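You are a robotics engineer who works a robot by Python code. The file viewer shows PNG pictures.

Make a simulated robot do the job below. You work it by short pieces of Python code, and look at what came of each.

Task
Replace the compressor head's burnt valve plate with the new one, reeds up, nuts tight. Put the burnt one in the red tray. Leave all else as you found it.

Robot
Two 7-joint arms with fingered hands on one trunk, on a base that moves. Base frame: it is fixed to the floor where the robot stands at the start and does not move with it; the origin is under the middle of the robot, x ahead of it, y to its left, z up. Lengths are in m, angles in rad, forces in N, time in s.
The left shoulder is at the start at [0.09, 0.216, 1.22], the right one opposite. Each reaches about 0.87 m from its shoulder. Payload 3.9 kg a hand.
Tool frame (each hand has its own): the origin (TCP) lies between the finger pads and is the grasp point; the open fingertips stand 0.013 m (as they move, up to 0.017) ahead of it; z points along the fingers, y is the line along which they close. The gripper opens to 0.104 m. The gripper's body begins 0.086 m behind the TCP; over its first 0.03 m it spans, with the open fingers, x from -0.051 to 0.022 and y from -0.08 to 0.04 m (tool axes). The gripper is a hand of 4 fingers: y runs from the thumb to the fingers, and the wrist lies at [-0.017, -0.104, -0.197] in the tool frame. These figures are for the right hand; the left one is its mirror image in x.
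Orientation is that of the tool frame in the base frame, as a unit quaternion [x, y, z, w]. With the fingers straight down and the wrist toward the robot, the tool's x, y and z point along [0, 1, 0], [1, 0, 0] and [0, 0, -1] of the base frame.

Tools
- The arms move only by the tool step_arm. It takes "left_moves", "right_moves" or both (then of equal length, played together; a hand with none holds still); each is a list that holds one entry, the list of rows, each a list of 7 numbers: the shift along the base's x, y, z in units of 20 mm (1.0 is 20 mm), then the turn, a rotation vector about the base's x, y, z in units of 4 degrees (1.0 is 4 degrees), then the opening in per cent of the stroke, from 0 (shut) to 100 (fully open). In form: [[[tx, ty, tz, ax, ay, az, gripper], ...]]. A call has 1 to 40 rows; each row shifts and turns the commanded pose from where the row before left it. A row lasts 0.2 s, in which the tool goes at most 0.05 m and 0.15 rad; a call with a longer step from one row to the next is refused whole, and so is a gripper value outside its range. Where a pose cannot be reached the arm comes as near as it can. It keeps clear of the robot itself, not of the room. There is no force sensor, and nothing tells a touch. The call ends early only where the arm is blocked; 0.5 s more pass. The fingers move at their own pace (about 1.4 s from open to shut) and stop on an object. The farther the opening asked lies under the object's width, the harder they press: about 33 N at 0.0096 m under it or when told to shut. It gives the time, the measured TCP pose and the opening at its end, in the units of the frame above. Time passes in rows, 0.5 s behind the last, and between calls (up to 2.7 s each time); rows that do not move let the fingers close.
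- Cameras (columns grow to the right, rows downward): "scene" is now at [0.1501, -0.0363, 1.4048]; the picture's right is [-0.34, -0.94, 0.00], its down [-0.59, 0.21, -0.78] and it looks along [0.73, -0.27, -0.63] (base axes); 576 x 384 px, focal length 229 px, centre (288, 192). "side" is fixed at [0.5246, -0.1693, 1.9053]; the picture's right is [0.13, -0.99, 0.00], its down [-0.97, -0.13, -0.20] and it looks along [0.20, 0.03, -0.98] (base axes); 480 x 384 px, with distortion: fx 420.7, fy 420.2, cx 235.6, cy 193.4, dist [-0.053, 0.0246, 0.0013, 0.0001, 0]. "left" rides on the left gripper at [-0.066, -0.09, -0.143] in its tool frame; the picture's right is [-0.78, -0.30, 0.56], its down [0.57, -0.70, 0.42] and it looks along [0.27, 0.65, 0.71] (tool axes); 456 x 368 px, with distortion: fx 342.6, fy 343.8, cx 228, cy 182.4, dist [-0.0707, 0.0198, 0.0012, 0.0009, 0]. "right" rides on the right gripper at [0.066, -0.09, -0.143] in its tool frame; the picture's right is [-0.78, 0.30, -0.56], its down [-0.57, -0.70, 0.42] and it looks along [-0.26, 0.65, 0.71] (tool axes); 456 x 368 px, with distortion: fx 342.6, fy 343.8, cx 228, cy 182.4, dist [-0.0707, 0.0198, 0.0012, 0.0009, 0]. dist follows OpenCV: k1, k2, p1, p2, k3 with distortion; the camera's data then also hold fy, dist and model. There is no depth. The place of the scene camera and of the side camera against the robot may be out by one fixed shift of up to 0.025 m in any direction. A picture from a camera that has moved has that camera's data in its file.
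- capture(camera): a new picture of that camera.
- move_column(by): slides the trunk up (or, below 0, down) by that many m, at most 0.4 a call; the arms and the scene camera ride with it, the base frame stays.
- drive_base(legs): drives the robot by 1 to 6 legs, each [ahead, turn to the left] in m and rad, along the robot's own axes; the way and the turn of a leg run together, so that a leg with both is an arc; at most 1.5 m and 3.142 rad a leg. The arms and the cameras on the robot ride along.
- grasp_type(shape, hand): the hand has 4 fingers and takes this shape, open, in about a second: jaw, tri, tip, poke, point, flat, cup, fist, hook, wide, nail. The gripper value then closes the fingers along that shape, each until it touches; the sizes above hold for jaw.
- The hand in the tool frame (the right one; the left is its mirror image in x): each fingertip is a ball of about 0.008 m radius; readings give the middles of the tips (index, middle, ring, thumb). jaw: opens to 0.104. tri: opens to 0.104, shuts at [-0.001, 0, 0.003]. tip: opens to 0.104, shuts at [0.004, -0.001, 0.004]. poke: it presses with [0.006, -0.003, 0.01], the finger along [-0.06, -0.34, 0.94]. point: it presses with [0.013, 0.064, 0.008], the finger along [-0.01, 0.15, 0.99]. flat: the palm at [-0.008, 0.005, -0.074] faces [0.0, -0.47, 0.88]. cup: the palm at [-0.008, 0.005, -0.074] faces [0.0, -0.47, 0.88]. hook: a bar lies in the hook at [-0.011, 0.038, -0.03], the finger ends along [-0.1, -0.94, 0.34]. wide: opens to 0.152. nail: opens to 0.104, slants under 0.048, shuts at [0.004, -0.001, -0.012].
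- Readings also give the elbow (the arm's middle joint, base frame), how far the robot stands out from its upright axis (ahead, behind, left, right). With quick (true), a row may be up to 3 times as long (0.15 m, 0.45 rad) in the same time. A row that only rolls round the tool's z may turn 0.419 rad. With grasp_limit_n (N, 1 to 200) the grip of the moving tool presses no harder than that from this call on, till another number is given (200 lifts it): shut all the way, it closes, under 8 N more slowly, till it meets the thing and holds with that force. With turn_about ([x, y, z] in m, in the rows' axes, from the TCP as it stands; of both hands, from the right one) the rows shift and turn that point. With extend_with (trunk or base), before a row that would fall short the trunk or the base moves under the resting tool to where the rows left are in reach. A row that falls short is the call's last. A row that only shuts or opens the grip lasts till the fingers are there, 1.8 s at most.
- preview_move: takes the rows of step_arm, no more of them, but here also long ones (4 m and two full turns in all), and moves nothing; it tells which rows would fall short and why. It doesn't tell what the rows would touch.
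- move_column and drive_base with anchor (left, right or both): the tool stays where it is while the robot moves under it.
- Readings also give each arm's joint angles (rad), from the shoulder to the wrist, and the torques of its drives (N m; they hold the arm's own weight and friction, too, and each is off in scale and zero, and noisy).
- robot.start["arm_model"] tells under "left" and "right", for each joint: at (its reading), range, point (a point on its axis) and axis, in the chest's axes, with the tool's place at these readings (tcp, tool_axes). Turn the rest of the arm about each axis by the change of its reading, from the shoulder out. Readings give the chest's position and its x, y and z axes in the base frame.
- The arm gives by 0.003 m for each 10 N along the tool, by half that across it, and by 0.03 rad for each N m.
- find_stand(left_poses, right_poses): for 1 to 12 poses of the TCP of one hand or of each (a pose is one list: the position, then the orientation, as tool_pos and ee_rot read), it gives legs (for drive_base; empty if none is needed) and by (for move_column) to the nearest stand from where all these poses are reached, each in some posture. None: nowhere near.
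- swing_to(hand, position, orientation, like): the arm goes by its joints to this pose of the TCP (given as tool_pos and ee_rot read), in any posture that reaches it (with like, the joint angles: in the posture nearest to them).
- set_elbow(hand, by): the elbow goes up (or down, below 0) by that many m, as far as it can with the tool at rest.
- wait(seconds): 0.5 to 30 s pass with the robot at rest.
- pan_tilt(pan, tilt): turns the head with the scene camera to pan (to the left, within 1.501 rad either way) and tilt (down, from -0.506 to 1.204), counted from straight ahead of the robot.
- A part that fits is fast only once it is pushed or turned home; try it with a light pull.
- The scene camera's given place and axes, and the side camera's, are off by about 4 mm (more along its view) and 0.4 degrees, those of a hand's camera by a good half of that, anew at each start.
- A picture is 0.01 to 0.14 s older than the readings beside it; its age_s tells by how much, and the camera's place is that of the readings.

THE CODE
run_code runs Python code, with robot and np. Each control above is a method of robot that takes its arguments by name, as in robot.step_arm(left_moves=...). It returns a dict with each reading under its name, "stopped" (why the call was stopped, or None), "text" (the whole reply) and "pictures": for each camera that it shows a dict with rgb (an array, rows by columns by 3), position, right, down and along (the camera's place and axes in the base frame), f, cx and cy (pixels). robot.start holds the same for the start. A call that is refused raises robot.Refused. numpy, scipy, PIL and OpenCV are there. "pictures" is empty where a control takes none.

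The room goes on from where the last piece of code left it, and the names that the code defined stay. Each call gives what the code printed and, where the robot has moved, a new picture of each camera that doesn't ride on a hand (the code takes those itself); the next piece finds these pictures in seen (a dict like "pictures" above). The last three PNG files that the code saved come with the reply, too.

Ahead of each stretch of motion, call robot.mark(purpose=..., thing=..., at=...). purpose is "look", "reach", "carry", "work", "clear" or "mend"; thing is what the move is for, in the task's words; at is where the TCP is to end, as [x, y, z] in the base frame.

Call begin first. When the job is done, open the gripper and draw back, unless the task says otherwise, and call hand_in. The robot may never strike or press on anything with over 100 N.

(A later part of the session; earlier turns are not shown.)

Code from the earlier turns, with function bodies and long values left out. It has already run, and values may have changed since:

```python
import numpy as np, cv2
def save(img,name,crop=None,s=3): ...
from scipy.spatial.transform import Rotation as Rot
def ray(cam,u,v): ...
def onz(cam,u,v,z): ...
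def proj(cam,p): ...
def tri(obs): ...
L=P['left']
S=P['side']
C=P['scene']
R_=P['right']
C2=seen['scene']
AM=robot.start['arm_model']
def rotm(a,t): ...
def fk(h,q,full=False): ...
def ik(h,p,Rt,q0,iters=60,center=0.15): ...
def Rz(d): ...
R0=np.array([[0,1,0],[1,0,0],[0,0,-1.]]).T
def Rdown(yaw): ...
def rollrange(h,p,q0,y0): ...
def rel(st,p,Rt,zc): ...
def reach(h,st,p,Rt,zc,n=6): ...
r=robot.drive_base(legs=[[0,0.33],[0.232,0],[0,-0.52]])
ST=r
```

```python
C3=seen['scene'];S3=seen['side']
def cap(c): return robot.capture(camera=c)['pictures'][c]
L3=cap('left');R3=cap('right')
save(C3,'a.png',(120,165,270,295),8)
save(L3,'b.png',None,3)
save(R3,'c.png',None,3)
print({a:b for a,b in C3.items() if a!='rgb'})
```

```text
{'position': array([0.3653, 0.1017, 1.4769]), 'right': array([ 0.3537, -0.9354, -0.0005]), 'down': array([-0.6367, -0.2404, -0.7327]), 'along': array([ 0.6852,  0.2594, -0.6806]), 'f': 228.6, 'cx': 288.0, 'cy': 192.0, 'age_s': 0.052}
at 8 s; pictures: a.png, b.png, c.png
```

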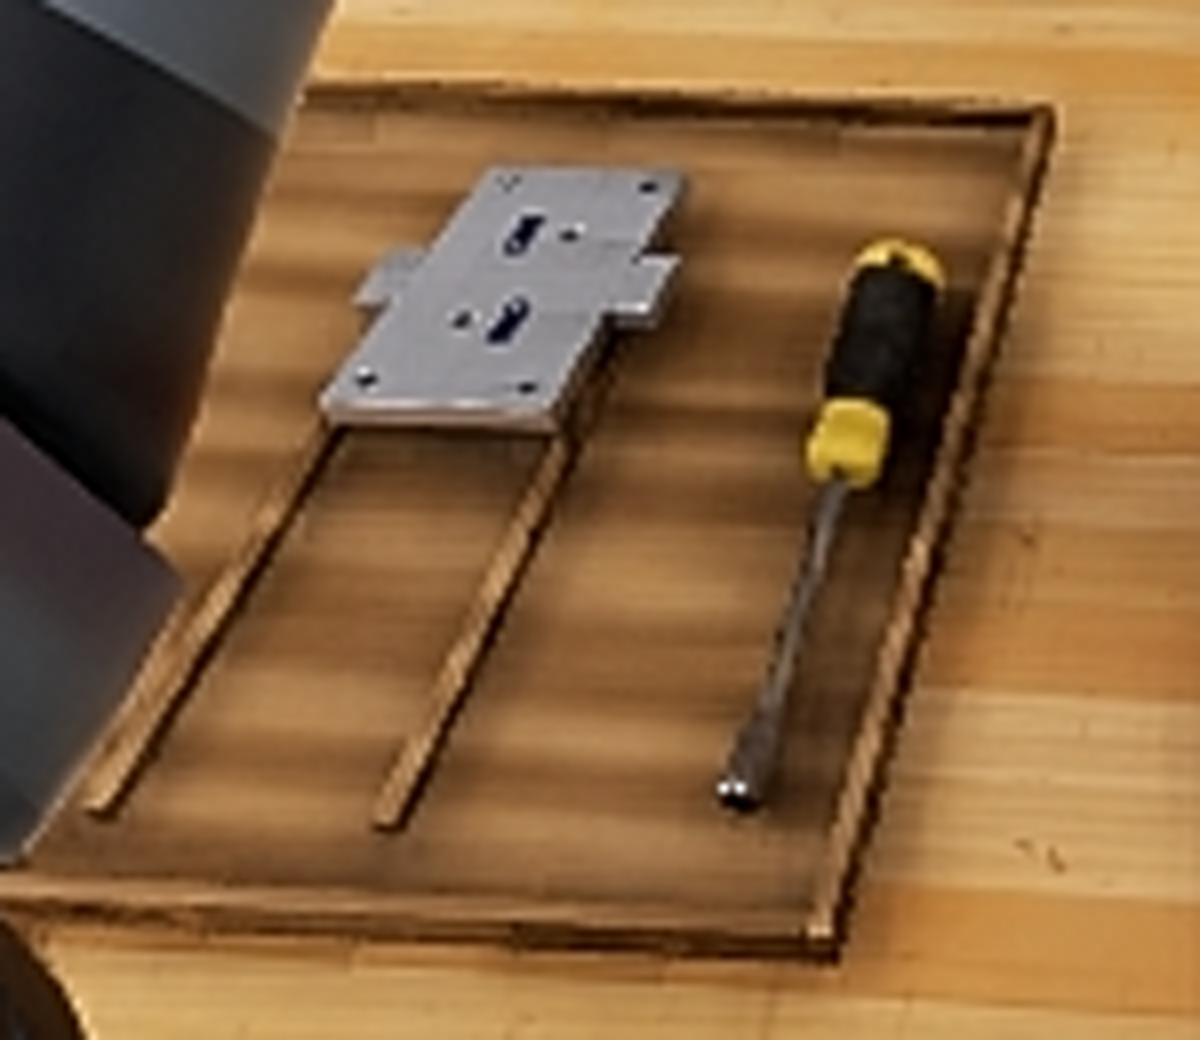

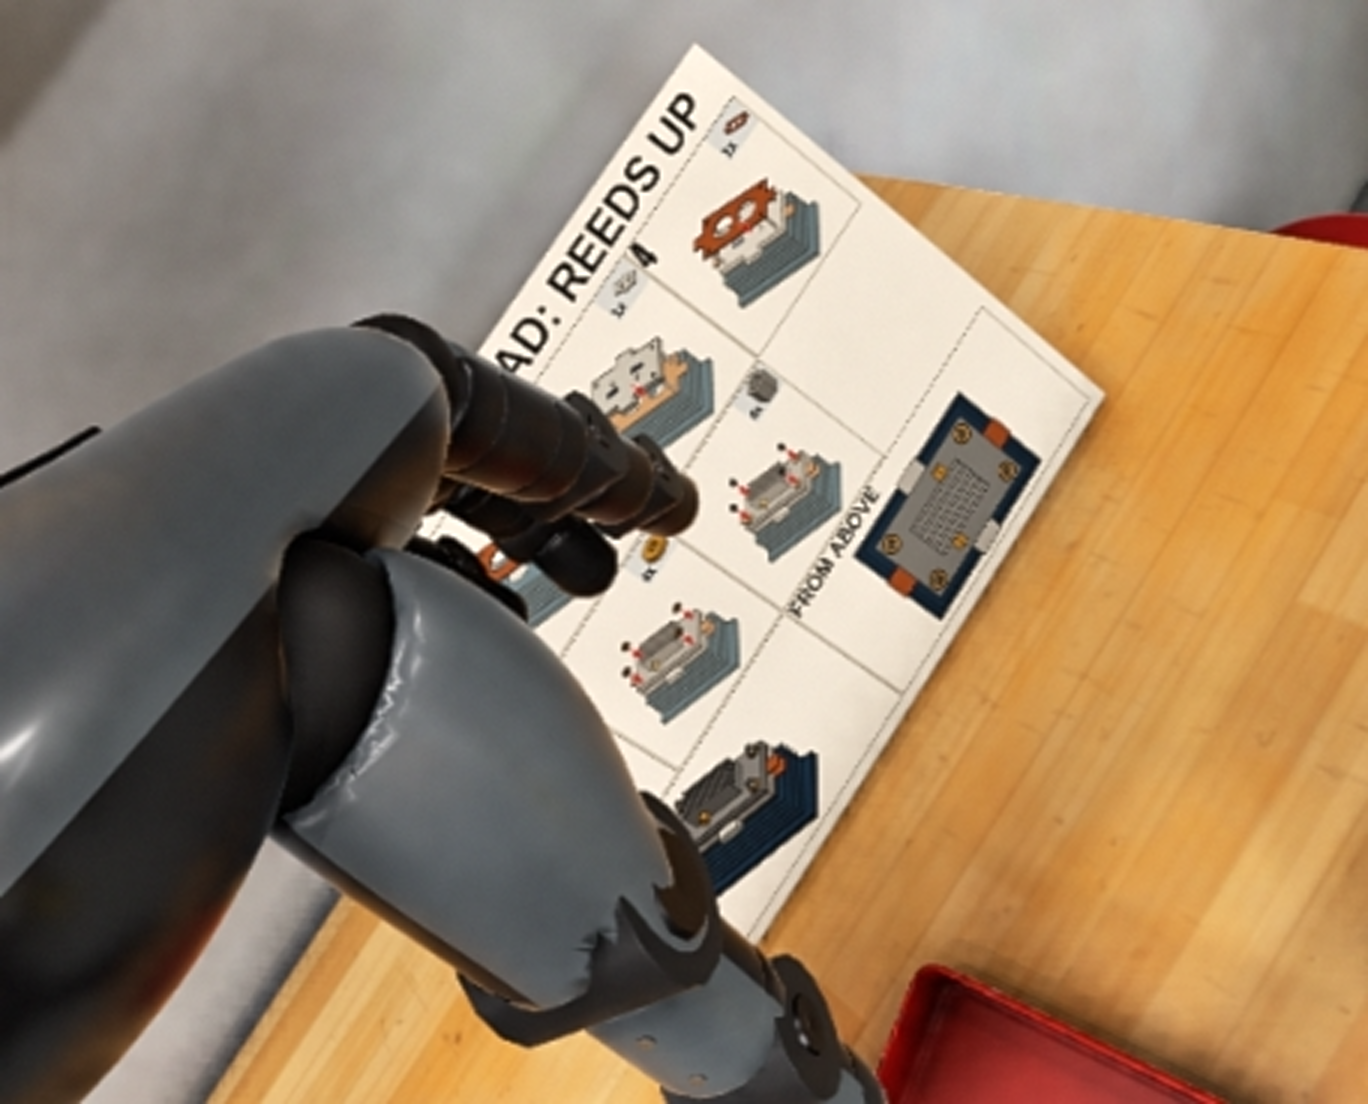

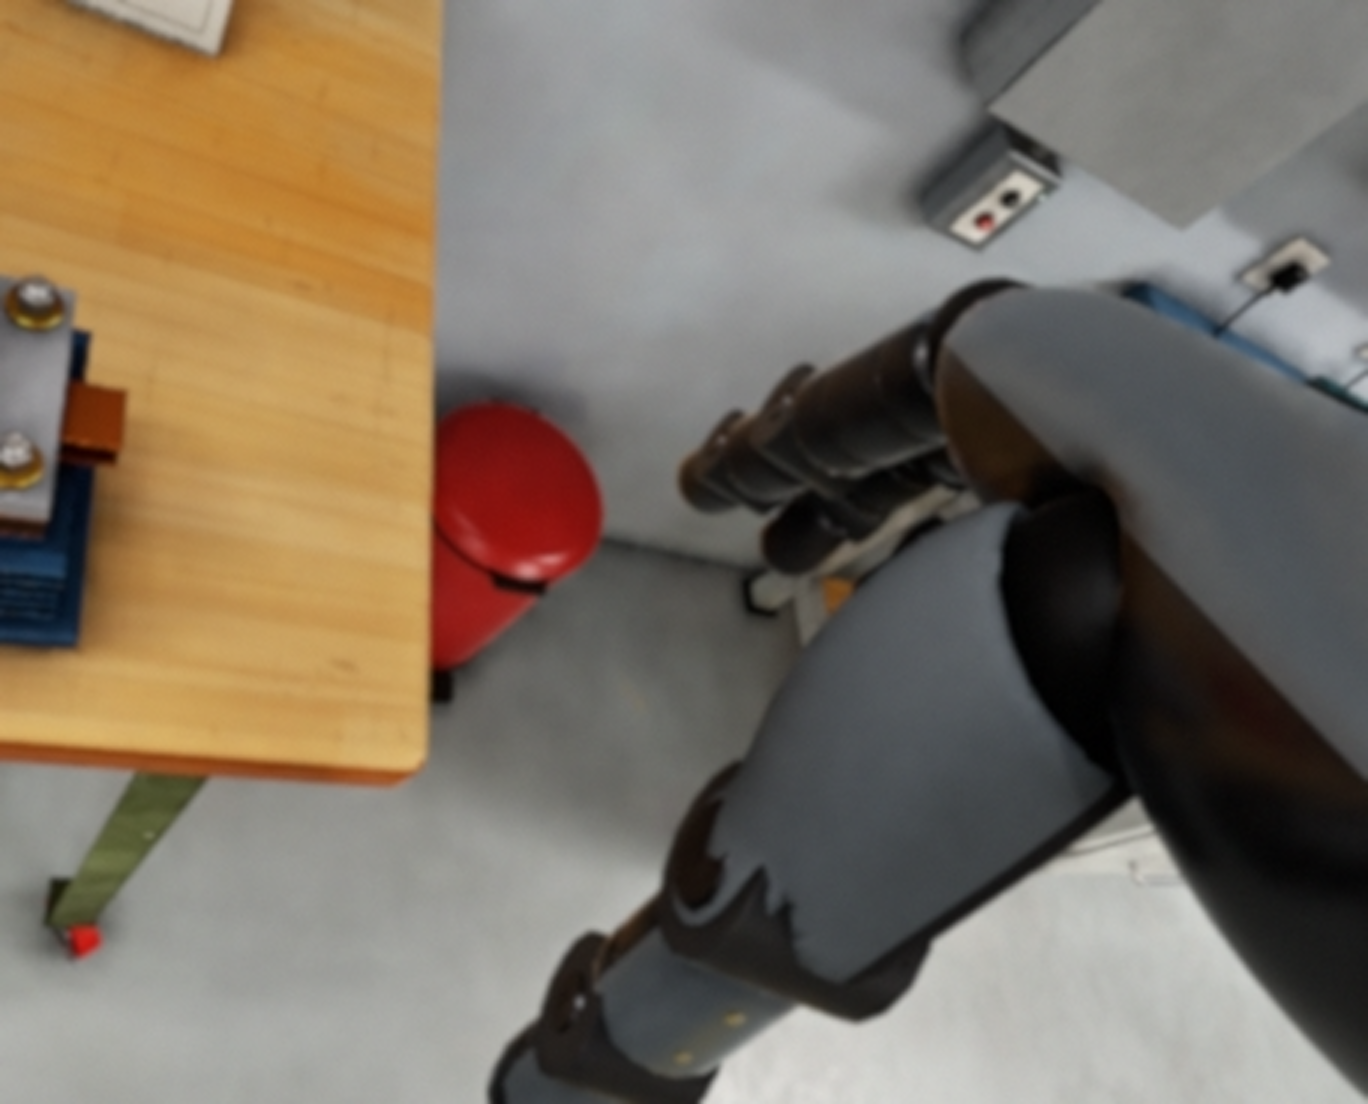

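```python
CMD={}
def meas(r,h): return np.array(r[h+'_tool_pos'],float),Rot.from_quat(r[h+'_ee_rot']).as_matrix()
for h in ('left','right'):
    p,Rm=meas(ST,h);CMD[h]=[p,Rm,100.]
def seg(p0,R0_,g0,p1,R1,g1,v=0.04,w=0.13,n=None,ease=True,about=None):
    rv=Rot.from_matrix(R1@R0_.T).as_rotvec()
    k=1.35 if ease else 1.0
    if n is None: n=max(1,int(np.ceil(max(k*np.linalg.norm(p1-p0)/v,k*np.linalg.norm(rv)/w)-1e-6)))
    out=[]
    for i in range(1,n+1):
        s=i/n
        if ease: s=0.35*s+0.65*(3*s*s-2*s**3)
        Ri=Rot.from_rotvec(rv*s).as_matrix()@R0_
        if about is None: pi=p0+(p1-p0)*s
        else: pi=(p0+R0_@about)*(1-s)+(p1+R1@about)*s-Ri@about
        out.append((pi,Ri,g1))
    return out
def plan(h,wps,start=None):
    p,Rm,g=start or CMD[h];out=[]
    for w in wps:
        w=dict(w);p1=np.array(w.pop('p',p),float)+np.array(w.pop('d',[0,0,0.]));R1=w.pop('R',Rm);g1=w.pop('g',g)
        out+=seg(p,Rm,g,p1,R1,g1,**w);p,Rm,g=p1,R1,g1
    return out
def smooth(h,poses,it=2):
    ps=np.array([CMD[h][0]]+[x[0] for x in poses])
    for _ in range(it): ps[1:-1]=0.25*ps[:-2]+0.5*ps[1:-1]+0.25*ps[2:]
    return [(ps[i+1],x[1],x[2]) for i,x in enumerate(poses)]
def torows(h,poses):
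    p,Rm,g=CMD[h];rows=[]
    for p1,R1,g1 in poses:
        rows.append([float(x) for x in np.r_[(p1-p)/0.02,np.degrees(Rot.from_matrix(R1@Rm.T).as_rotvec())/4,g1]]);p,Rm=p1,R1
    return rows
def pad(d):
    n=max(len(v) for v in d.values())
    return {h:v+[v[-1]]*(n-len(v)) for h,v in d.items()}
def prev(**d):
    d=pad(d);r=robot.preview_move(**{h+'_moves':[torows(h,v)] for h,v in d.items()});print(r['text']);return r
def report(r,hs):
    for h in hs:
        p,Rm=meas(r,h)
        print(h,'p',p,'err mm',np.round((p-CMD[h][0])*1e3,1),'rot err deg',np.round(np.degrees(Rot.from_matrix(Rm@CMD[h][1].T).as_rotvec()),2),'w',r[h+'_width'],'\n   q',r[h+'_joint angles'],'tau',r[h+'_joint torques'])
    if r['stopped']: print('STOPPED',r['stopped'])
def run(kw=None,quiet=False,**d):
    global ST
    d=pad(d);n=len(next(iter(d.values())))
    for i in range(0,n,40):
        r=robot.step_arm(**{h+'_moves':[torows(h,v[i:i+40])] for h,v in d.items()},**(kw or {}));ST=r
        for h,v in d.items(): CMD[h]=list(v[min(i+40,n)-1])
        if r['stopped']:
            print(r['text'])
            for h in d: CMD[h][0],CMD[h][1]=meas(r,h)
            break
    if not quiet: report(r,d.keys())
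    return r
print('butt',tri([(C,136/4,50+655/4),(C2,150+1108/8,100+275/8),(C3,120+897/8,165+250/8)]))
print('socket',tri([(C,117/4,50+918/4),(C2,150+972/8,100+603/8),(C3,120+737/8,165+797/8)]))
print('collar',tri([(C,130/4,50+765/4),(C2,150+1058/8,100+418/8),(C3,120+840/8,165+472/8)]))
pl=plan('left',[dict(p=[0.73,0.47,1.10],R=Rdown(-72))])
prev(left=pl);print(len(pl))
```

```text
butt (array([0.7835, 0.4453, 0.9827]), [0.0008422520383110336, 0.0003581330622399126, 0.0007273124698561122])
socket (array([0.5677, 0.375 , 0.9703]), [0.0017281461932985112, 0.002218856501976719, 0.0005624514195244333])
collar (array([0.6851, 0.4124, 0.9732]), [0.002388087027983535, 0.0024810135076018492, 0.0008396860115248203])
left hand would fall short: row 9, 10, 11, 12, 13, 14, 15, 16, 17, 18 (row 9: joint 7 at its end (1 is at the shoulder); short by 0.022 m and 0.052 rad; another posture of the arm reaches the last pose; with extend_with the robot looks for a place from which the rows are in reach)
left fingertips at the last pose, as now bent (base frame): [[0.737, 0.41, 1.097], [0.76, 0.417, 1.096], [0.782, 0.424, 1.1], [0.712, 0.527, 1.099]]
18
at 8 s; pictures: scene, side
```

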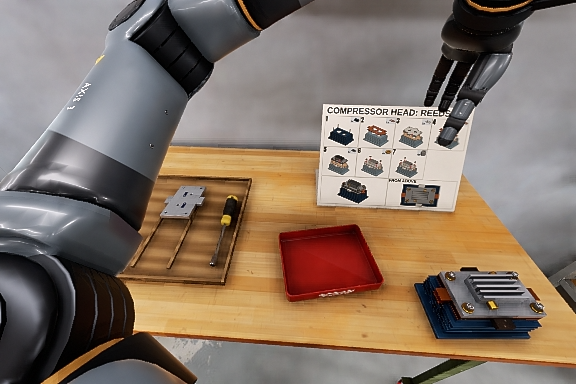

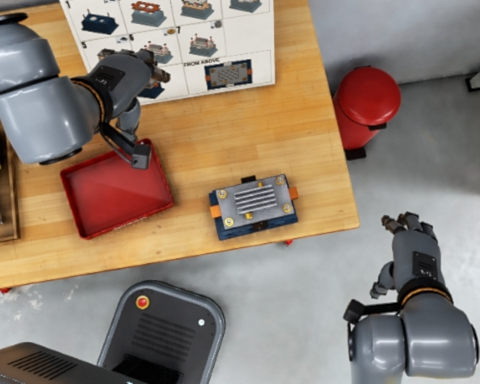

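```python
def chest(r=None):
    r=r or ST;return np.array(r['chest position']),np.array(r['chest axes']).T
def ikb(h,p,Rt,q0,dz=0,**k):
    c,Rc=chest();return ik(h,Rc.T@(np.array(p)-c-[0,0,dz]),Rc.T@Rt,q0,**k)
def track(h,q,poses,dz=0,show=4):
    out=[]
    for i,(p,Rm,g) in enumerate(poses):
        q,e=ikb(h,p,Rm,q,dz,iters=20);out.append(q)
        if i%show==show-1 or i==len(poses)-1 or e>2e-3: print('  ',i,np.round(q,2),round(e,4))
    return q
def Raxes(x=None,y=None,z=None):
    n=lambda a:np.array(a,float)/np.linalg.norm(a)
    if x is None: z=n(z);x=n(np.cross(y,z));y=np.cross(z,x)
    elif y is None: z=n(z);y=n(np.cross(z,x));x=np.cross(y,z)
    return np.array([x,y,z]).T
def dirv(a,el=0): a=np.radians(a);el=np.radians(el);return np.array([np.cos(a)*np.cos(el),np.sin(a)*np.cos(el),np.sin(el)])
qB=np.array([1.0,1.0,-1.0,1.4,1.8,-1.3,-0.5])
for yaw in (-72,108):
    print('yaw',yaw)
    for q0 in (qB,np.array([0.5,0.6,0,1.5,0,-1.3,0]),np.array([0.7,1.6,-1.4,1.4,-0.4,0.9,1.3])):
        q,e=ikb('left',[0.73,0.43,0.96],Rdown(yaw),q0,iters=150);print(np.round(q,2),e)
        q2,e=ikb('left',[0.745,0.6,0.97],Rdown(yaw),q,iters=150);print('   plate',np.round(q2,2),e)
q,e=ikb('left',[0.73,0.43,0.96],Rdown(-72),qB,iters=150)
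Rh=Raxes(x=[0,0,1],z=dirv(-35))
pl=plan('left',[dict(d=[0,0,0.1]),dict(p=[0.68,-0.05,1.2],R=Rh)],start=[np.array([0.73,0.43,0.96]),Rdown(-72),0])
q=track('left',q,pl)
pl=plan('left',[dict(p=[0.66,-0.1,1.15],R=Rdown(-30)),dict(p=[0.69,-0.19,1.03],R=Rdown(21))],start=pl[-1])
q=track('left',q,pl)
```

```text
yaw -72
[-0.27  1.3   0.18  1.83  1.86 -1.2  -1.06] 6.328463730338644e-08
   plate [ 0.01  1.31  0.12  1.16  1.92 -1.53 -1.5 ] 2.8033213895845684e-05
[-0.23  1.13  0.25  1.84  1.71 -1.34 -1.03] 1.3622681275807325e-05
   plate [ 0.02  1.27  0.16  1.17  1.87 -1.56 -1.49] 2.959629491186998e-05
[ 0.5   1.84 -1.23  1.61 -0.37  0.83  1.3 ] 2.905455556998498e-06
   plate [ 0.5   1.65 -1.26  0.92 -0.3   1.31  1.05] 1.8967564687871454e-05
yaw 108
[ 1.57  1.54 -2.09  2.08  1.37 -1.53 -2.97] 0.13265020937677466
   plate [ 1.44  1.77 -2.05  1.84  1.25 -1.38 -2.97] 0.2715819719405949
[ 0.45 -0.25  0.61  1.7  -1.11 -1.83  1.34] 4.634026473852797e-05
   plate [ 0.84 -0.01  1.25  1.42 -1.28 -1.44  1.05] 1.5288324421953562e-05
[ 1.28  1.53 -1.67  1.7  -1.82  1.61 -0.59] 2.6975092997487862e-05
   plate [ 1.05  1.71 -1.5   1.42 -1.86  1.43 -1.02] 1.94333528024063e-05
   3 [-0.29  1.33  0.44  1.89  1.92 -1.38 -0.93] 0.0
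   7 [-0.36  1.19  0.53  2.18  1.82 -1.26 -0.94] 0.0
   11 [-0.37  1.06  0.45  2.48  1.59 -0.98 -1.01] 0.0305
   12 [-0.37  1.06  0.38  2.48  1.5  -0.89 -1.04] 0.0875
   13 [-0.37  1.06  0.3   2.48  1.4  -0.78 -1.06] 0.1404
   14 [-0.35  1.08  0.19  2.48  1.26 -0.68 -1.06] 0.1836
   15 [-0.3   1.11  0.06  2.48  1.09 -0.58 -1.04] 0.2086
   16 [-0.19  1.17 -0.13  2.48  0.87 -0.47 -0.96] 0.2044
   17 [-0.02  1.19 -0.36  2.48  0.59 -0.38 -0.81] 0.1665
   18 [ 0.16  1.18 -0.57  2.48  0.32 -0.33 -0.65] 0.1091
   19 [ 0.29  1.15 -0.73  2.48  0.09 -0.29 -0.51] 0.0512
   20 [ 0.39  1.11 -0.82  2.48 -0.06 -0.27 -0.43] 0.0036
   22 [ 0.5   1.05 -0.92  2.4  -0.28 -0.23 -0.29] 0.0
   3 [ 0.65  1.05 -1.06  2.43 -0.4  -0.49  0.06] 0.0
   7 [ 0.76  0.87 -1.14  2.47 -0.23 -0.96  0.21] 0.0001
   11 [ 0.72  0.48 -1.02  2.39 -0.07 -1.44  0.27] 0.0
   15 [ 0.78  0.25 -0.91  2.25  0.07 -1.77  0.52] 0.0
   19 [ 1.09  0.46 -0.98  2.21  0.59 -1.79  1.11] 0.0
   23 [ 1.52  0.71 -1.28  2.19  0.98 -1.49  1.54] 0.0
   27 [ 1.75  0.47 -1.55  1.95  1.08 -1.51  2.02] 0.0
   31 [ 1.81  0.15 -1.67  1.56  1.26 -1.56  2.31] 0.0
   32 [ 1.81  0.11 -1.68  1.5   1.29 -1.57  2.33] 0.0
at 8 s; pictures: none, as the robot has not moved
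```

```python
q=np.array(ST['left_joint angles'])
pl=plan('left',[dict(p=[0.715,0.43,1.09],R=Rdown(108))])
prev(left=pl);print(len(pl))
q=track('left',q,pl)
pl2=plan('left',[dict(p=[0.72,0.425,0.96]),dict(d=[0,0,0.12]),dict(p=[0.72,0.0,1.2],R=Raxes(x=[0,0,-1],z=dirv(-70)))],start=pl[-1])
q=track('left',q,pl2)
pl3=plan('left',[dict(p=[0.66,-0.1,1.15],R=Rdown(-30)),dict(p=[0.69,-0.19,1.03],R=Rdown(21))],start=pl2[-1])
q=track('left',q,pl3)
```

```text
every row is in reach
left fingertips at the last pose, as now bent (base frame): [[0.709, 0.49, 1.087], [0.686, 0.484, 1.086], [0.664, 0.477, 1.09], [0.734, 0.373, 1.089]]
22
   3 [ 2.07  1.14 -1.47  1.78 -1.6   1.52 -1.83] 0.0
   7 [ 2.1   1.3  -1.62  1.95 -1.63  1.64 -1.48] 0.0
   11 [ 2.04  1.47 -1.76  2.04 -1.68  1.77 -1.14] 0.0
   15 [ 1.88  1.63 -1.8   2.01 -1.73  1.84 -0.89] 0.0
   19 [ 1.67  1.72 -1.74  1.9  -1.74  1.85 -0.74] 0.0
   21 [ 1.6   1.73 -1.71  1.85 -1.73  1.85 -0.71] 0.0001
   3 [ 1.35  1.57 -1.72  1.77 -1.8   1.64 -0.58] 0.0
   7 [ 1.43  1.65 -1.65  1.82 -1.76  1.75 -0.64] 0.0
   11 [ 1.52  1.73 -1.61  1.92 -1.74  1.79 -0.66] 0.0
   15 [ 1.48  1.82 -1.45  2.19 -1.79  1.6  -0.55] 0.0
   19 [ 1.36  1.86 -1.23  2.45 -1.96  1.33 -0.37] 0.0
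   20 [ 1.32  1.84 -1.17  2.48 -2.04  1.27 -0.31] 0.0148
   21 [ 1.26  1.82 -1.1   2.48 -2.14  1.22 -0.24] 0.0503
   22 [ 1.18  1.78 -1.02  2.48 -2.26  1.18 -0.18] 0.081
   23 [ 1.09  1.74 -0.94  2.48 -2.39  1.16 -0.12] 0.1049
   24 [ 0.98  1.67 -0.85  2.48 -2.54  1.16 -0.09] 0.1199
   25 [ 0.86  1.59 -0.77  2.48 -2.68  1.15 -0.08] 0.1248
   26 [ 0.75  1.5  -0.71  2.48 -2.83  1.13 -0.11] 0.1196
   27 [ 0.65  1.38 -0.65  2.48 -2.83  1.11 -0.16] 0.1137
   28 [ 0.53  1.26 -0.57  2.48 -2.83  1.06 -0.25] 0.1273
   29 [ 0.29  1.02 -0.39  2.48 -2.83  0.95 -0.53] 0.1222
   30 [-0.03  0.43 -0.21  2.45 -2.83  0.74 -1.3 ] 0.0472
   31 [-0.14  0.15 -0.19  2.39 -2.78  0.66 -1.74] 0.0
   3 [-0.02  0.21 -0.16  2.39 -2.71  0.87 -1.89] 0.0
   7 [ 0.46  0.75 -0.34  2.35 -2.55  1.1  -1.63] 0.0
   11 [ 1.19  1.01 -0.88  2.18 -2.21  1.16 -1.6 ] 0.0
   15 [ 1.71  0.89 -1.32  1.97 -1.93  1.17 -1.78] 0.0
   19 [ 1.91  0.75 -1.49  1.85 -1.8   1.18 -1.82] 0.0
   23 [ 1.98  0.44 -1.64  1.58 -1.8   1.3  -1.41] 0.0
   27 [ 1.95  0.1  -1.73  1.16 -1.69  1.43 -1.17] 0.0
   28 [ 1.93  0.06 -1.74  1.1  -1.68  1.45 -1.15] 0.0
at 8 s; pictures: scene, side
```

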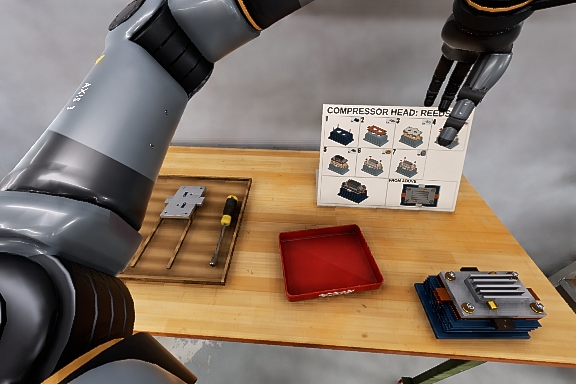

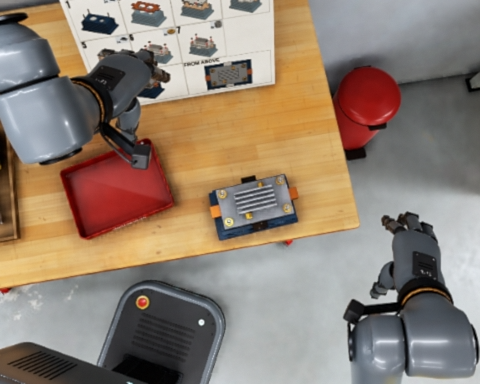

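```python
robot.mark(purpose='reach',thing='nut driver',at=[0.72,0.425,0.96])
pl=plan('left',[dict(p=[0.715,0.425,1.09],R=Rdown(108),g=60)])
r=run(left=pl)
L4=cap('left');save(L4,'a.png',None,3)
print(r['left_fingertips'],r['left_elbow'],r['chest position'])
```

```text
left p [0.7145 0.4259 1.0894] err mm [-0.5  0.9 -0.6] rot err deg [0.   0.   0.06] w 0.0632 
   q [1.375, 1.721, -1.45, 1.857, -1.745, 1.897, -0.696] tau [6.94, 5.26, 4.65, -1.56, 0.22, 0.35, -0.07]
[[-0.0104, 0.0393, 0.0041], [0.0113, 0.039, 0.0035], [0.033, 0.0396, -0.0001], [0.0003, -0.0395, 0.0029]] [0.4707, 0.5259, 1.3678] [0.2203, 0.0767, 1.2773]
at 13 s; pictures: scene, side, a.png
```

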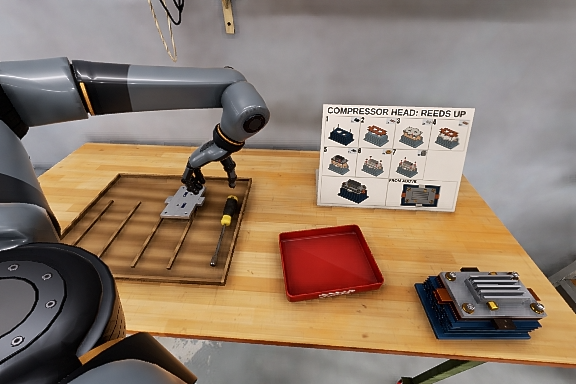

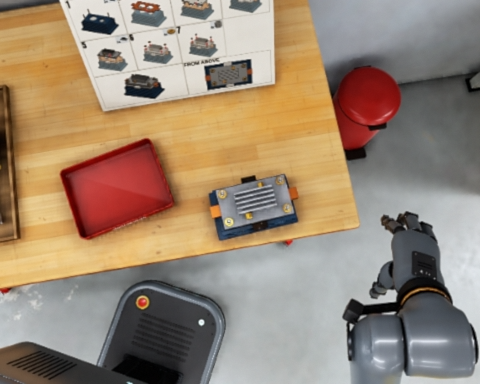

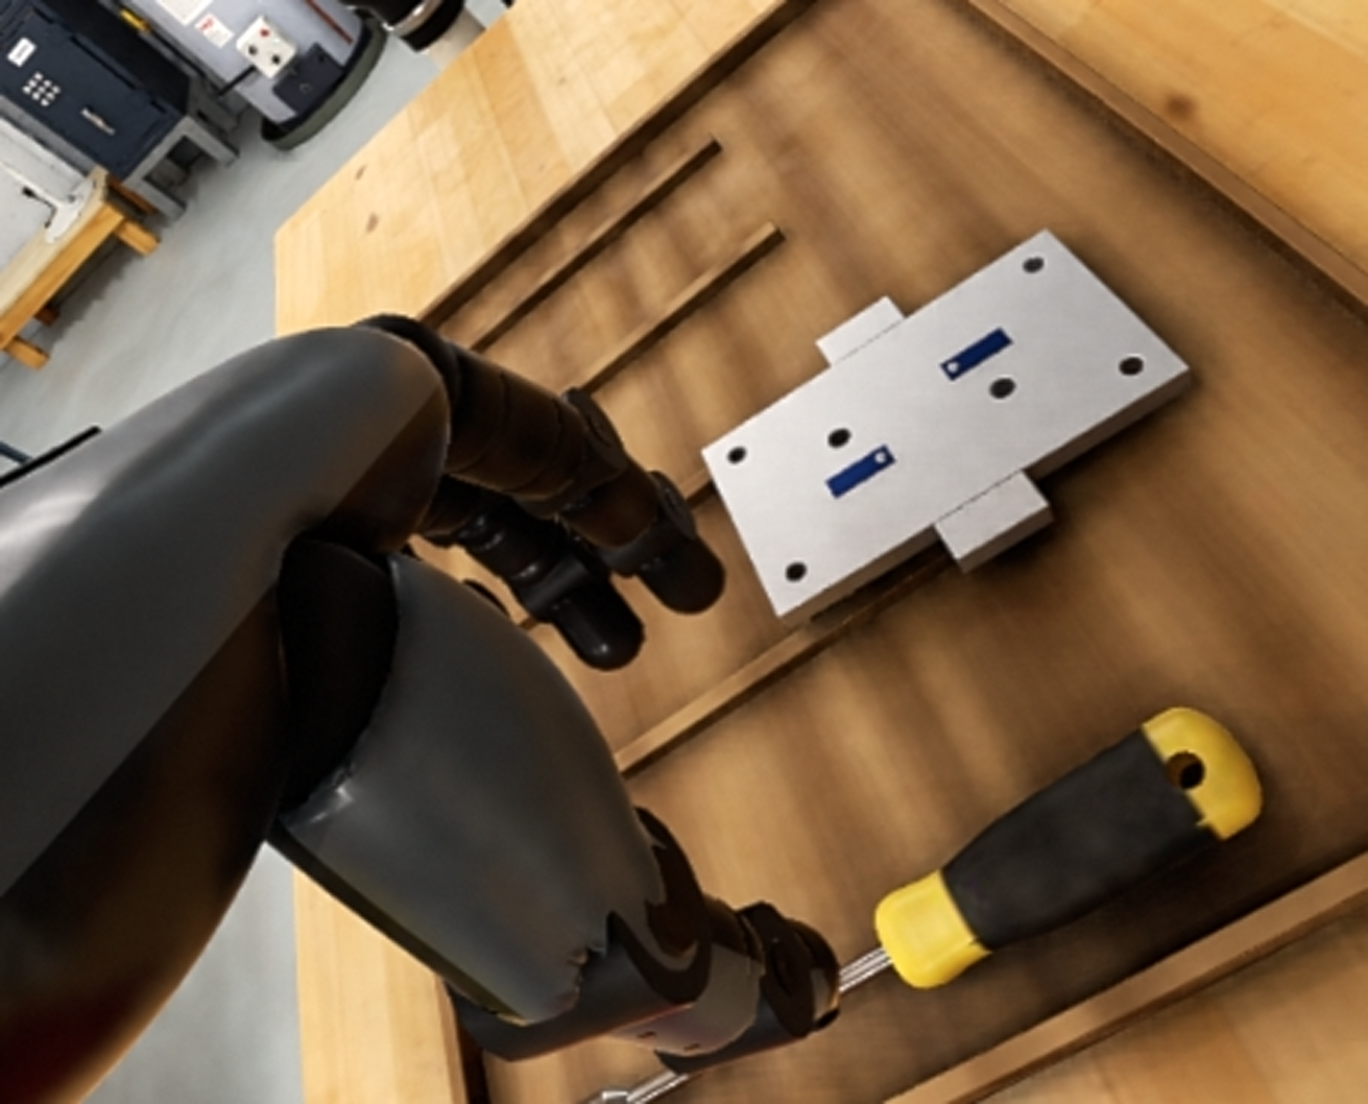

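```python
from scipy.optimize import least_squares
C4=seen['scene']
PIC={'C':(C,'scene'),'C2':(C2,'scene'),'C3':(C3,'scene'),'S':(S,'side'),'L':(L,'left'),'L3':(L3,'left'),'L4':(L4,'left'),'R':(R_,'right'),'R3':(R3,'right')}
OBS=[]
def ob(pic,s,x0,y0,w=1.0,**pts):
    for k,(X,Y) in pts.items(): OBS.append((pic,k,x0+X/s,y0+Y/s,w))
ob('L4',3,0,0,pA=(702,450),pB=(1046,229),pC=(1189,367),pD=(781,615),hA=(736,455),hB=(1032,264),hC=(1130,366),hD=(795,571),rail2=(779,231),rail1=(715,146))
ob('C3',8,120,165,0.8,pA=(320,402),pB=(493,168),pC=(686,172),pD=(551,412),hA=(366,378),hB=(509,181),hC=(648,188),hD=(527,386),trF=(1055,106),trN=(838,936))
ob('C2',8,150,100,0.6,pA=(645,325),pC=(930,225),pD=(828,348),hA=(684,316),hD=(811,331),trF=(1238,210),trN=(1050,692),rail2=(517,263),rail1=(348,243))
ob('C',4,0,50,0.5,trF=(228,568),trN=(226,950),nFL=(1054,526),nBL=(1003,488),nFR=(1190,456),tc=(1385,528),bBL=(585,540),bBR=(1027,397))
ob('S',1,0,0,0.7,trF=(8,86),trN=(18,238),tc=(359,225))
ob('S',4,50,0,1,bBL=(215,443),bBR=(900,335))
ob('S',10,195,160,1.5,nFL=(340,615),nBL=(271,335),nBR=(853,195),nFR=(923,475),cFL=(300,695),cBL=(212,302),cBR=(893,145),cFR=(995,528))
ob('L',3,0,0,nFL=(1288,418),nBL=(1139,361),nBR=(1333,112),bBR=(1008,76),cFL=(1311,482),cBL=(1104,391))
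ob('L3',3,0,0,bBR=(1105,396))
ob('R',3,0,0,0.7,nFR=(407,58),tc=(652,497),cFR=(418,125))
ob('R3',3,0,0,0.7,nFR=(14,447),nBR=(35,290),tc=(424,765),bBR=(217,52),cFR=(50,510),cBR=(75,293))
ob('C2',8,430,160,0.7,nFL=(527,398),nBL=(424,247),nFR=(1090,470),cFL=(462,475),cBL=(342,246),cFR=(1128,530))
CAL={k:np.zeros(6) for k in ('scene','side','left','right')}
def cc(cam,kind,cal=None):
    x=(cal or CAL)[kind];A=np.array([cam['right'],cam['down'],cam['along']],float).T
    U,_,Vt=np.linalg.svd(A);A=U@Vt
    c=dict(cam);c['position']=np.array(cam['position'])+A@x[:3];A=A@Rot.from_rotvec(x[3:]).as_matrix()
    c['right'],c['down'],c['along']=A.T;return c
PT={}
def ba(extra=None,verbose=True):
    names=sorted({o[1] for o in OBS if sum(1 for p in OBS if p[1]==o[1])>1});obs=[o for o in OBS if o[1] in names]
    pics=sorted({o[0] for o in obs});kinds=list(CAL)
    x0=np.r_[np.concatenate([CAL[k] for k in kinds]),np.zeros(3*len(pics)),np.concatenate([tri([(cc(*PIC[o[0]]),o[2],o[3]) for o in obs if o[1]==n])[0] for n in names])]
    grp={p:[o for o in obs if o[0]==p] for p in pics};ix={n:i for i,n in enumerate(names)}
    def f(x,det=False):
        cal={k:x[6*i:6*i+6] for i,k in enumerate(kinds)};dp=x[24:24+3*len(pics)].reshape(-1,3);X=x[24+3*len(pics):].reshape(-1,3);res=[];dd=[]
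        for j,p in enumerate(pics):
            c=cc(*PIC[p],cal);c['position']=c['position']+dp[j];g=grp[p]
            e=np.atleast_2d(proj(c,X[[ix[o[1]] for o in g]]))-np.array([[o[2],o[3]] for o in g])
            res.append((e*np.array([o[4] for o in g])[:,None]/0.6).ravel());dd+=[(p,o[1],np.round(ee,1)) for o,ee in zip(g,e) if np.linalg.norm(ee)>1.3]
        for k in kinds:
            big=k in('scene','side');res.append(cal[k][:3]/(0.012 if big else 0.002));res.append(cal[k][3:]/(0.006 if big else 0.0035))
        res.append(dp.ravel()/0.0007)
        if extra: res.append(np.array(extra({n:X[ix[n]] for n in names})))
        return (cal,X,dd) if det else np.concatenate(res)
    s=least_squares(f,x0,loss='soft_l1',x_scale=0.01);cal,X,dd=f(s.x,True)
    for k in kinds: CAL[k]=cal[k].copy()
    for n in names: PT[n]=X[ix[n]].copy()
    if verbose:
        for k in kinds: print(k,np.round(cal[k][:3]*1e3,1),np.round(np.degrees(cal[k][3:]),2))
        print({n:tuple(np.round(PT[n],4).tolist()) for n in names});print('outliers',dd)
ba()
K=lambda n:cc(*PIC[n])
print('butt',tri([(K('L4'),1250/3,760/3),(K('C3'),120+897/8,165+258/8),(K('C2'),150+1108/8,100+283/8)]))
print('collar',tri([(K('L4'),895/3,955/3),(K('C3'),120+840/8,165+472/8),(K('C2'),150+1058/8,100+418/8)]))
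for a,b in [('pA','pB'),('pC','pD'),('pA','pD'),('hA','hB'),('hC','hD'),('hA','hD'),('hB','hC'),('nFL','nFR'),('nBL','nBR'),('nFL','nBL'),('nFR','nBR')]: print(a,b,round(np.linalg.norm(PT[a]-PT[b]),4))
```

```text
scene [ 0.8  4.7 10. ] [0.04 0.03 0.08]
side [ 3.   2.6 10.6] [-0.2   0.02 -0.01]
left [-0.9 -0.9  0.4] [ 0.16 -0.18 -0.05]
right [-0.   1.  -0.4] [-0.05 -0.08  0.01]
{'bBL': (0.877, 0.1949, 0.943), 'bBR': (0.9979, -0.2082, 0.9444), 'cBL': (0.7002, -0.1083, 1.0259), 'cBR': (0.7519, -0.2468, 1.0279), 'cFL': (0.6203, -0.1384, 1.0234), 'cFR': (0.6737, -0.277, 1.0255), 'hA': (0.6611, 0.5903, 0.9722), 'hB': (0.777, 0.6265, 0.961), 'hC': (0.795, 0.571, 0.9595), 'hD': (0.6794, 0.5342, 0.9719), 'nBL': (0.6923, -0.1226, 1.0393), 'nBR': (0.7373, -0.2392, 1.0383), 'nFL': (0.6363, -0.1442, 1.04), 'nFR': (0.6805, -0.261, 1.0398), 'pA': (0.6467, 0.5994, 0.972), 'pB': (0.7848, 0.6429, 0.9571), 'pC': (0.8103, 0.564, 0.9575), 'pD': (0.6727, 0.5201, 0.9718), 'rail1': (0.6523, 0.8013, 0.9513), 'rail2': (0.6811, 0.7168, 0.9525), 'tc': (0.6793, -0.4415, 0.9352), 'trF': (0.9077, 0.4402, 0.9547), 'trN': (0.5486, 0.3275, 0.9506)}
outliers [('C', 'trN', array([-1.2, -1.7])), ('C2', 'cFR', array([0.1, 2.3]))]
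butt (array([0.7895, 0.446 , 0.9673]), [0.0036632395389468446, 0.00233923542750935, 0.0013619742816483261])
collar (array([0.6918, 0.4138, 0.9612]), [0.00026244783593332974, 0.000975998118310966, 0.0011659955283293724])
pA pB 0.1455
pC pD 0.1451
pA pD 0.0834
hA hB 0.122
hC hD 0.1219
hA hD 0.059
hB hC 0.0583
nFL nFR 0.1249
nBL nBR 0.1249
nFL nBL 0.06
nFR nBR 0.0609
at 13 s; pictures: none, as the robot has not moved
```

```python
c=K('L4')
for nm,uv in dict(top1=(1143,728),top2=(1040,790),bot1=(1215,838),bot2=(1080,908),colT=(941,870),colB=(990,953),sh=(880,960),sh2=(640,1093)).items(): print(nm,onz(c,uv[0]/3,uv[1]/3,0.961))
print('wall',onz(c,918/3,1102/3,0.954),onz(c,1368/3,850/3,0.954))
nn=dirv(18.3);ee=dirv(108.3)
gp=np.array([0.692,0.414,0.9635])+0.040*nn
r=run(left=plan('left',[dict(p=gp+[0,0,0.05],R=Rdown(108.3),g=50)]))
L5=cap('left');save(L5,'a.png',None,3);PIC['L5']=(L5,'left')
```

```text
top1 [0.7686 0.4587 0.961 ]
top2 [0.739  0.4491 0.961 ]
bot1 [0.7778 0.4279 0.961 ]
bot2 [0.7425 0.4176 0.961 ]
colT [0.7081 0.4338 0.961 ]
colB [0.7176 0.4106 0.961 ]
sh [0.6869 0.4133 0.961 ]
sh2 [0.6056 0.3867 0.961 ]
wall [0.6895 0.3784 0.954 ] [0.8083 0.42   0.954 ]
left p [0.7305 0.4264 1.0136] err mm [ 0.5 -0.2  0.1] rot err deg [ 0.09  0.13 -0.24] w 0.0498 
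   q [1.311, 1.599, -1.564, 1.759, -1.794, 1.738, -0.637] tau [7.9, 5.76, 4.69, -1.07, 0.22, 0.37, 0.01]
at 14 s; pictures: scene, side, a.png
```

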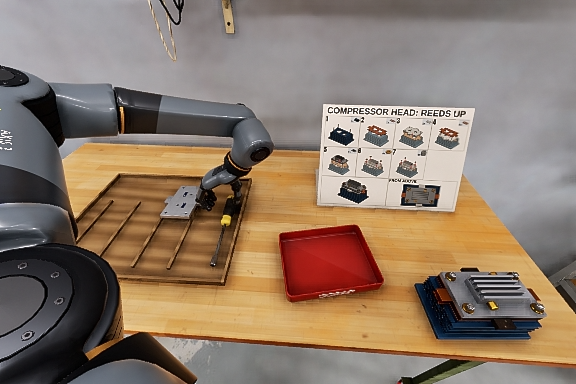

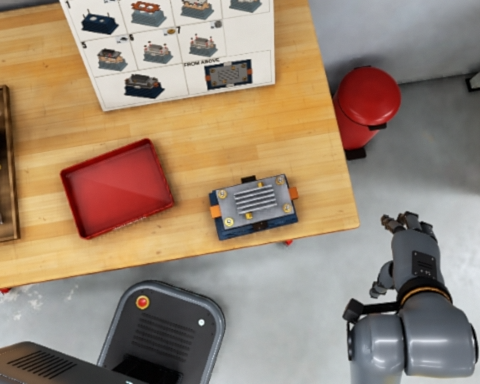

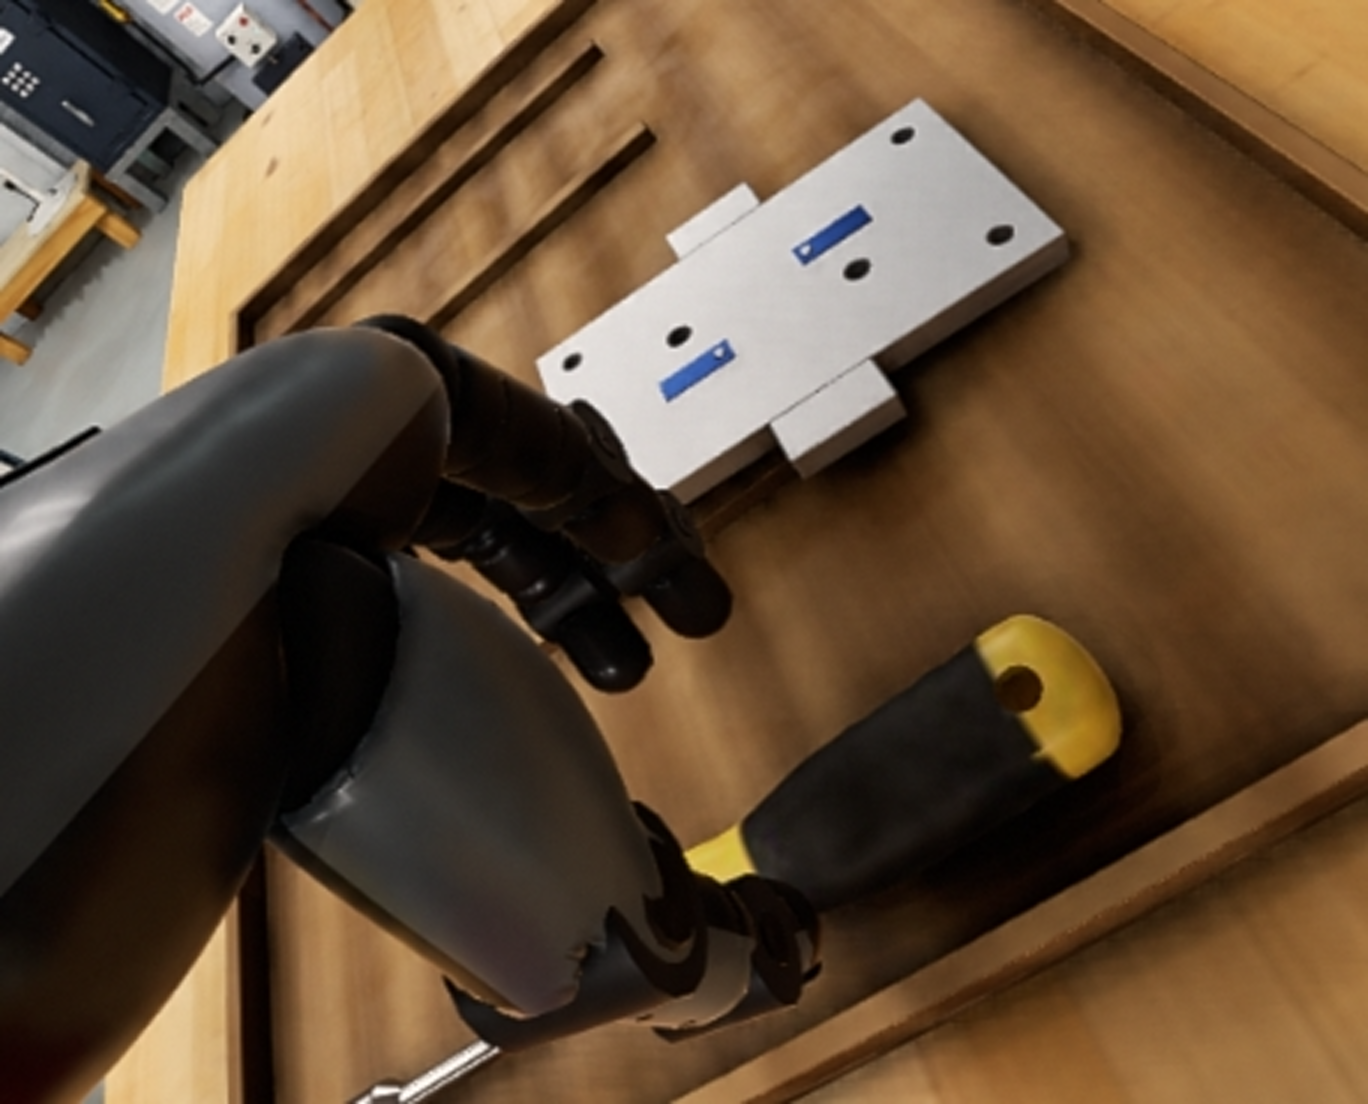

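```python
ob('L5',3,0,0,pA=(537,359),pB=(919,98),pC=(1065,232),hA=(571,361),hB=(903,135),hC=(1000,234),rail2=(649,132),rail1=(597,49),hang=(1018,688),tb1=(770,423),tb2=(871,359),tb3=(897,396),tb4=(792,463),tb4b=(805,478),tb5=(667,237),tb6=(745,182),pCb=(1070,254))
ob('L4',3,0,0,hang=(1185,769),tb1=(933,524),tb2=(1022,471),tb3=(1048,505),tb4=(957,560),tb4b=(965,572),tb5=(817,343),tb6=(887,296),pCb=(1186,385))
ba()
c=K('L5')
for nm,uv in dict(top1=(975,641),top2=(830,740),bot1=(1068,778),bot2=(900,872),colT=(742,824),sh=(480,1052),sh2=(400,1096)).items(): print(nm,onz(c,uv[0]/3,uv[1]/3,0.961))
for z in (0.95,0.955,0.96):
    print(z,'wall',onz(c,672/3,1102/3,z)@ee,onz(c,1368/3,720/3,z)@ee,onz(K('L4'),918/3,1102/3,z)@ee,onz(K('L4'),1368/3,850/3,z)@ee)
print('gp e',gp@ee)
```

```text
scene [ 0.8  5.4 10.3] [0.01 0.03 0.05]
side [ 3.   2.8 11.4] [-0.21  0.02 -0.02]
left [-0.9 -1.   0.1] [ 0.11 -0.13 -0.04]
right [-0.2  1.3 -0.3] [-0.07 -0.09 -0.  ]
{'bBL': (0.8768, 0.195, 0.9416), 'bBR': (0.9973, -0.2083, 0.9438), 'cBL': (0.6998, -0.1085, 1.0253), 'cBR': (0.7514, -0.2469, 1.0274), 'cFL': (0.62, -0.1386, 1.0228), 'cFR': (0.6733, -0.277, 1.025), 'hA': (0.6609, 0.5906, 0.9706), 'hB': (0.7773, 0.6287, 0.9572), 'hC': (0.7954, 0.5719, 0.957), 'hD': (0.6792, 0.5341, 0.9705), 'hang': (0.7778, 0.4399, 0.9774), 'nBL': (0.6919, -0.1228, 1.0387), 'nBR': (0.7368, -0.2393, 1.038), 'nFL': (0.6359, -0.1444, 1.0395), 'nFR': (0.6801, -0.2611, 1.0393), 'pA': (0.6464, 0.5993, 0.9709), 'pB': (0.7848, 0.6433, 0.9555), 'pC': (0.8106, 0.5646, 0.9551), 'pCb': (0.8088, 0.5668, 0.9443), 'pD': (0.6724, 0.5199, 0.9703), 'rail1': (0.6527, 0.8016, 0.9504), 'rail2': (0.6806, 0.7171, 0.9508), 'tb1': (0.7257, 0.5374, 0.9638), 'tb2': (0.7558, 0.5463, 0.9609), 'tb3': (0.7603, 0.5324, 0.9594), 'tb4': (0.7305, 0.5225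, 0.963), 'tb4b': (0.7303, 0.5218, 0.9558), 'tb5': (0.6967, 0.6296, 0.9658), 'tb6': (0.7255, 0.6401, 0.962), 'tc': (0.6789, -0.4416, 0.9346), 'trF': (0.9074, 0.4402, 0.9535), 'trN': (0.5482, 0.3273, 0.9497)}
outliers [('C', 'trN', array([-1. , -1.8])), ('C', 'bBR', array([ 0.3, -1.3])), ('C2', 'cFR', array([0.1, 2.3]))]
top1 [0.7672 0.4592 0.961 ]
top2 [0.731  0.4464 0.961 ]
bot1 [0.7795 0.4259 0.961 ]
bot2 [0.7429 0.4151 0.961 ]
colT [0.7071 0.4325 0.961 ]
sh [0.6298 0.3921 0.961 ]
sh2 [0.6029 0.3841 0.961 ]
0.95 wall 0.14651209325781298 0.14436129006591555 0.14302592160476646 0.14523142904454592
0.955 wall 0.14504325719427474 0.14294413656938693 0.14209566740145416 0.1442624377456255
0.96 wall 0.1435744211307365 0.1415269830728583 0.14116541319814194 0.1432934464467051
gp e 0.1757793682143041
at 14 s; pictures: none, as the robot has not moved
```

```python
gp=gp+0.002*ee;gp[2]=0.9640
pl=plan('left',[dict(p=gp+[0,0,0.028],g=40,n=2),dict(p=gp,n=3),dict(g=0,n=1)])
r=run(left=pl);print(r['left_fingertips'])
DRV_PICK=(gp.copy(),Rdown(108.3))
robot.mark(purpose='carry',thing='nut driver',at=[0.72,-0.05,1.2])
r=run(left=plan('left',[dict(d=[0,0,0.07],n=5)]));print(r['left_fingertips'])
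L6=cap('left');save(L6,'a.png',None,3)
C6=cap('scene');save(C6,'b.png',(160,130,290,290),7)
```

```text
left p [0.7292 0.4284 0.9645] err mm [-0.1 -0.1  0.5] rot err deg [ 0.11  0.02 -0.35] w 0.0246 
   q [1.23, 1.534, -1.592, 1.714, -1.831, 1.646, -0.595] tau [8.19, 5.87, 4.57, -1.07, 0.35, 0.32, -0.01]
[[-0.009, 0.0217, 0.0045], [0.0111, 0.0164, 0.0053], [0.0308, 0.0163, -0.0004], [0.0005, -0.026, 0.0027]]
left p [0.7295 0.4289 1.0347] err mm [0.2 0.4 0.7] rot err deg [ 0.02 -0.11 -0.35] w 0.0179 
   q [1.316, 1.634, -1.522, 1.782, -1.789, 1.778, -0.661] tau [7.98, 5.78, 4.89, -1.44, 0.34, 0.57, 0.0]
[[-0.0083, 0.0196, 0.0046], [0.0111, 0.0163, 0.0039], [0.0308, 0.0163, -0.0004], [-0.0003, -0.0208, 0.0026]]
at 18 s; pictures: scene, side, a.png, b.png
```

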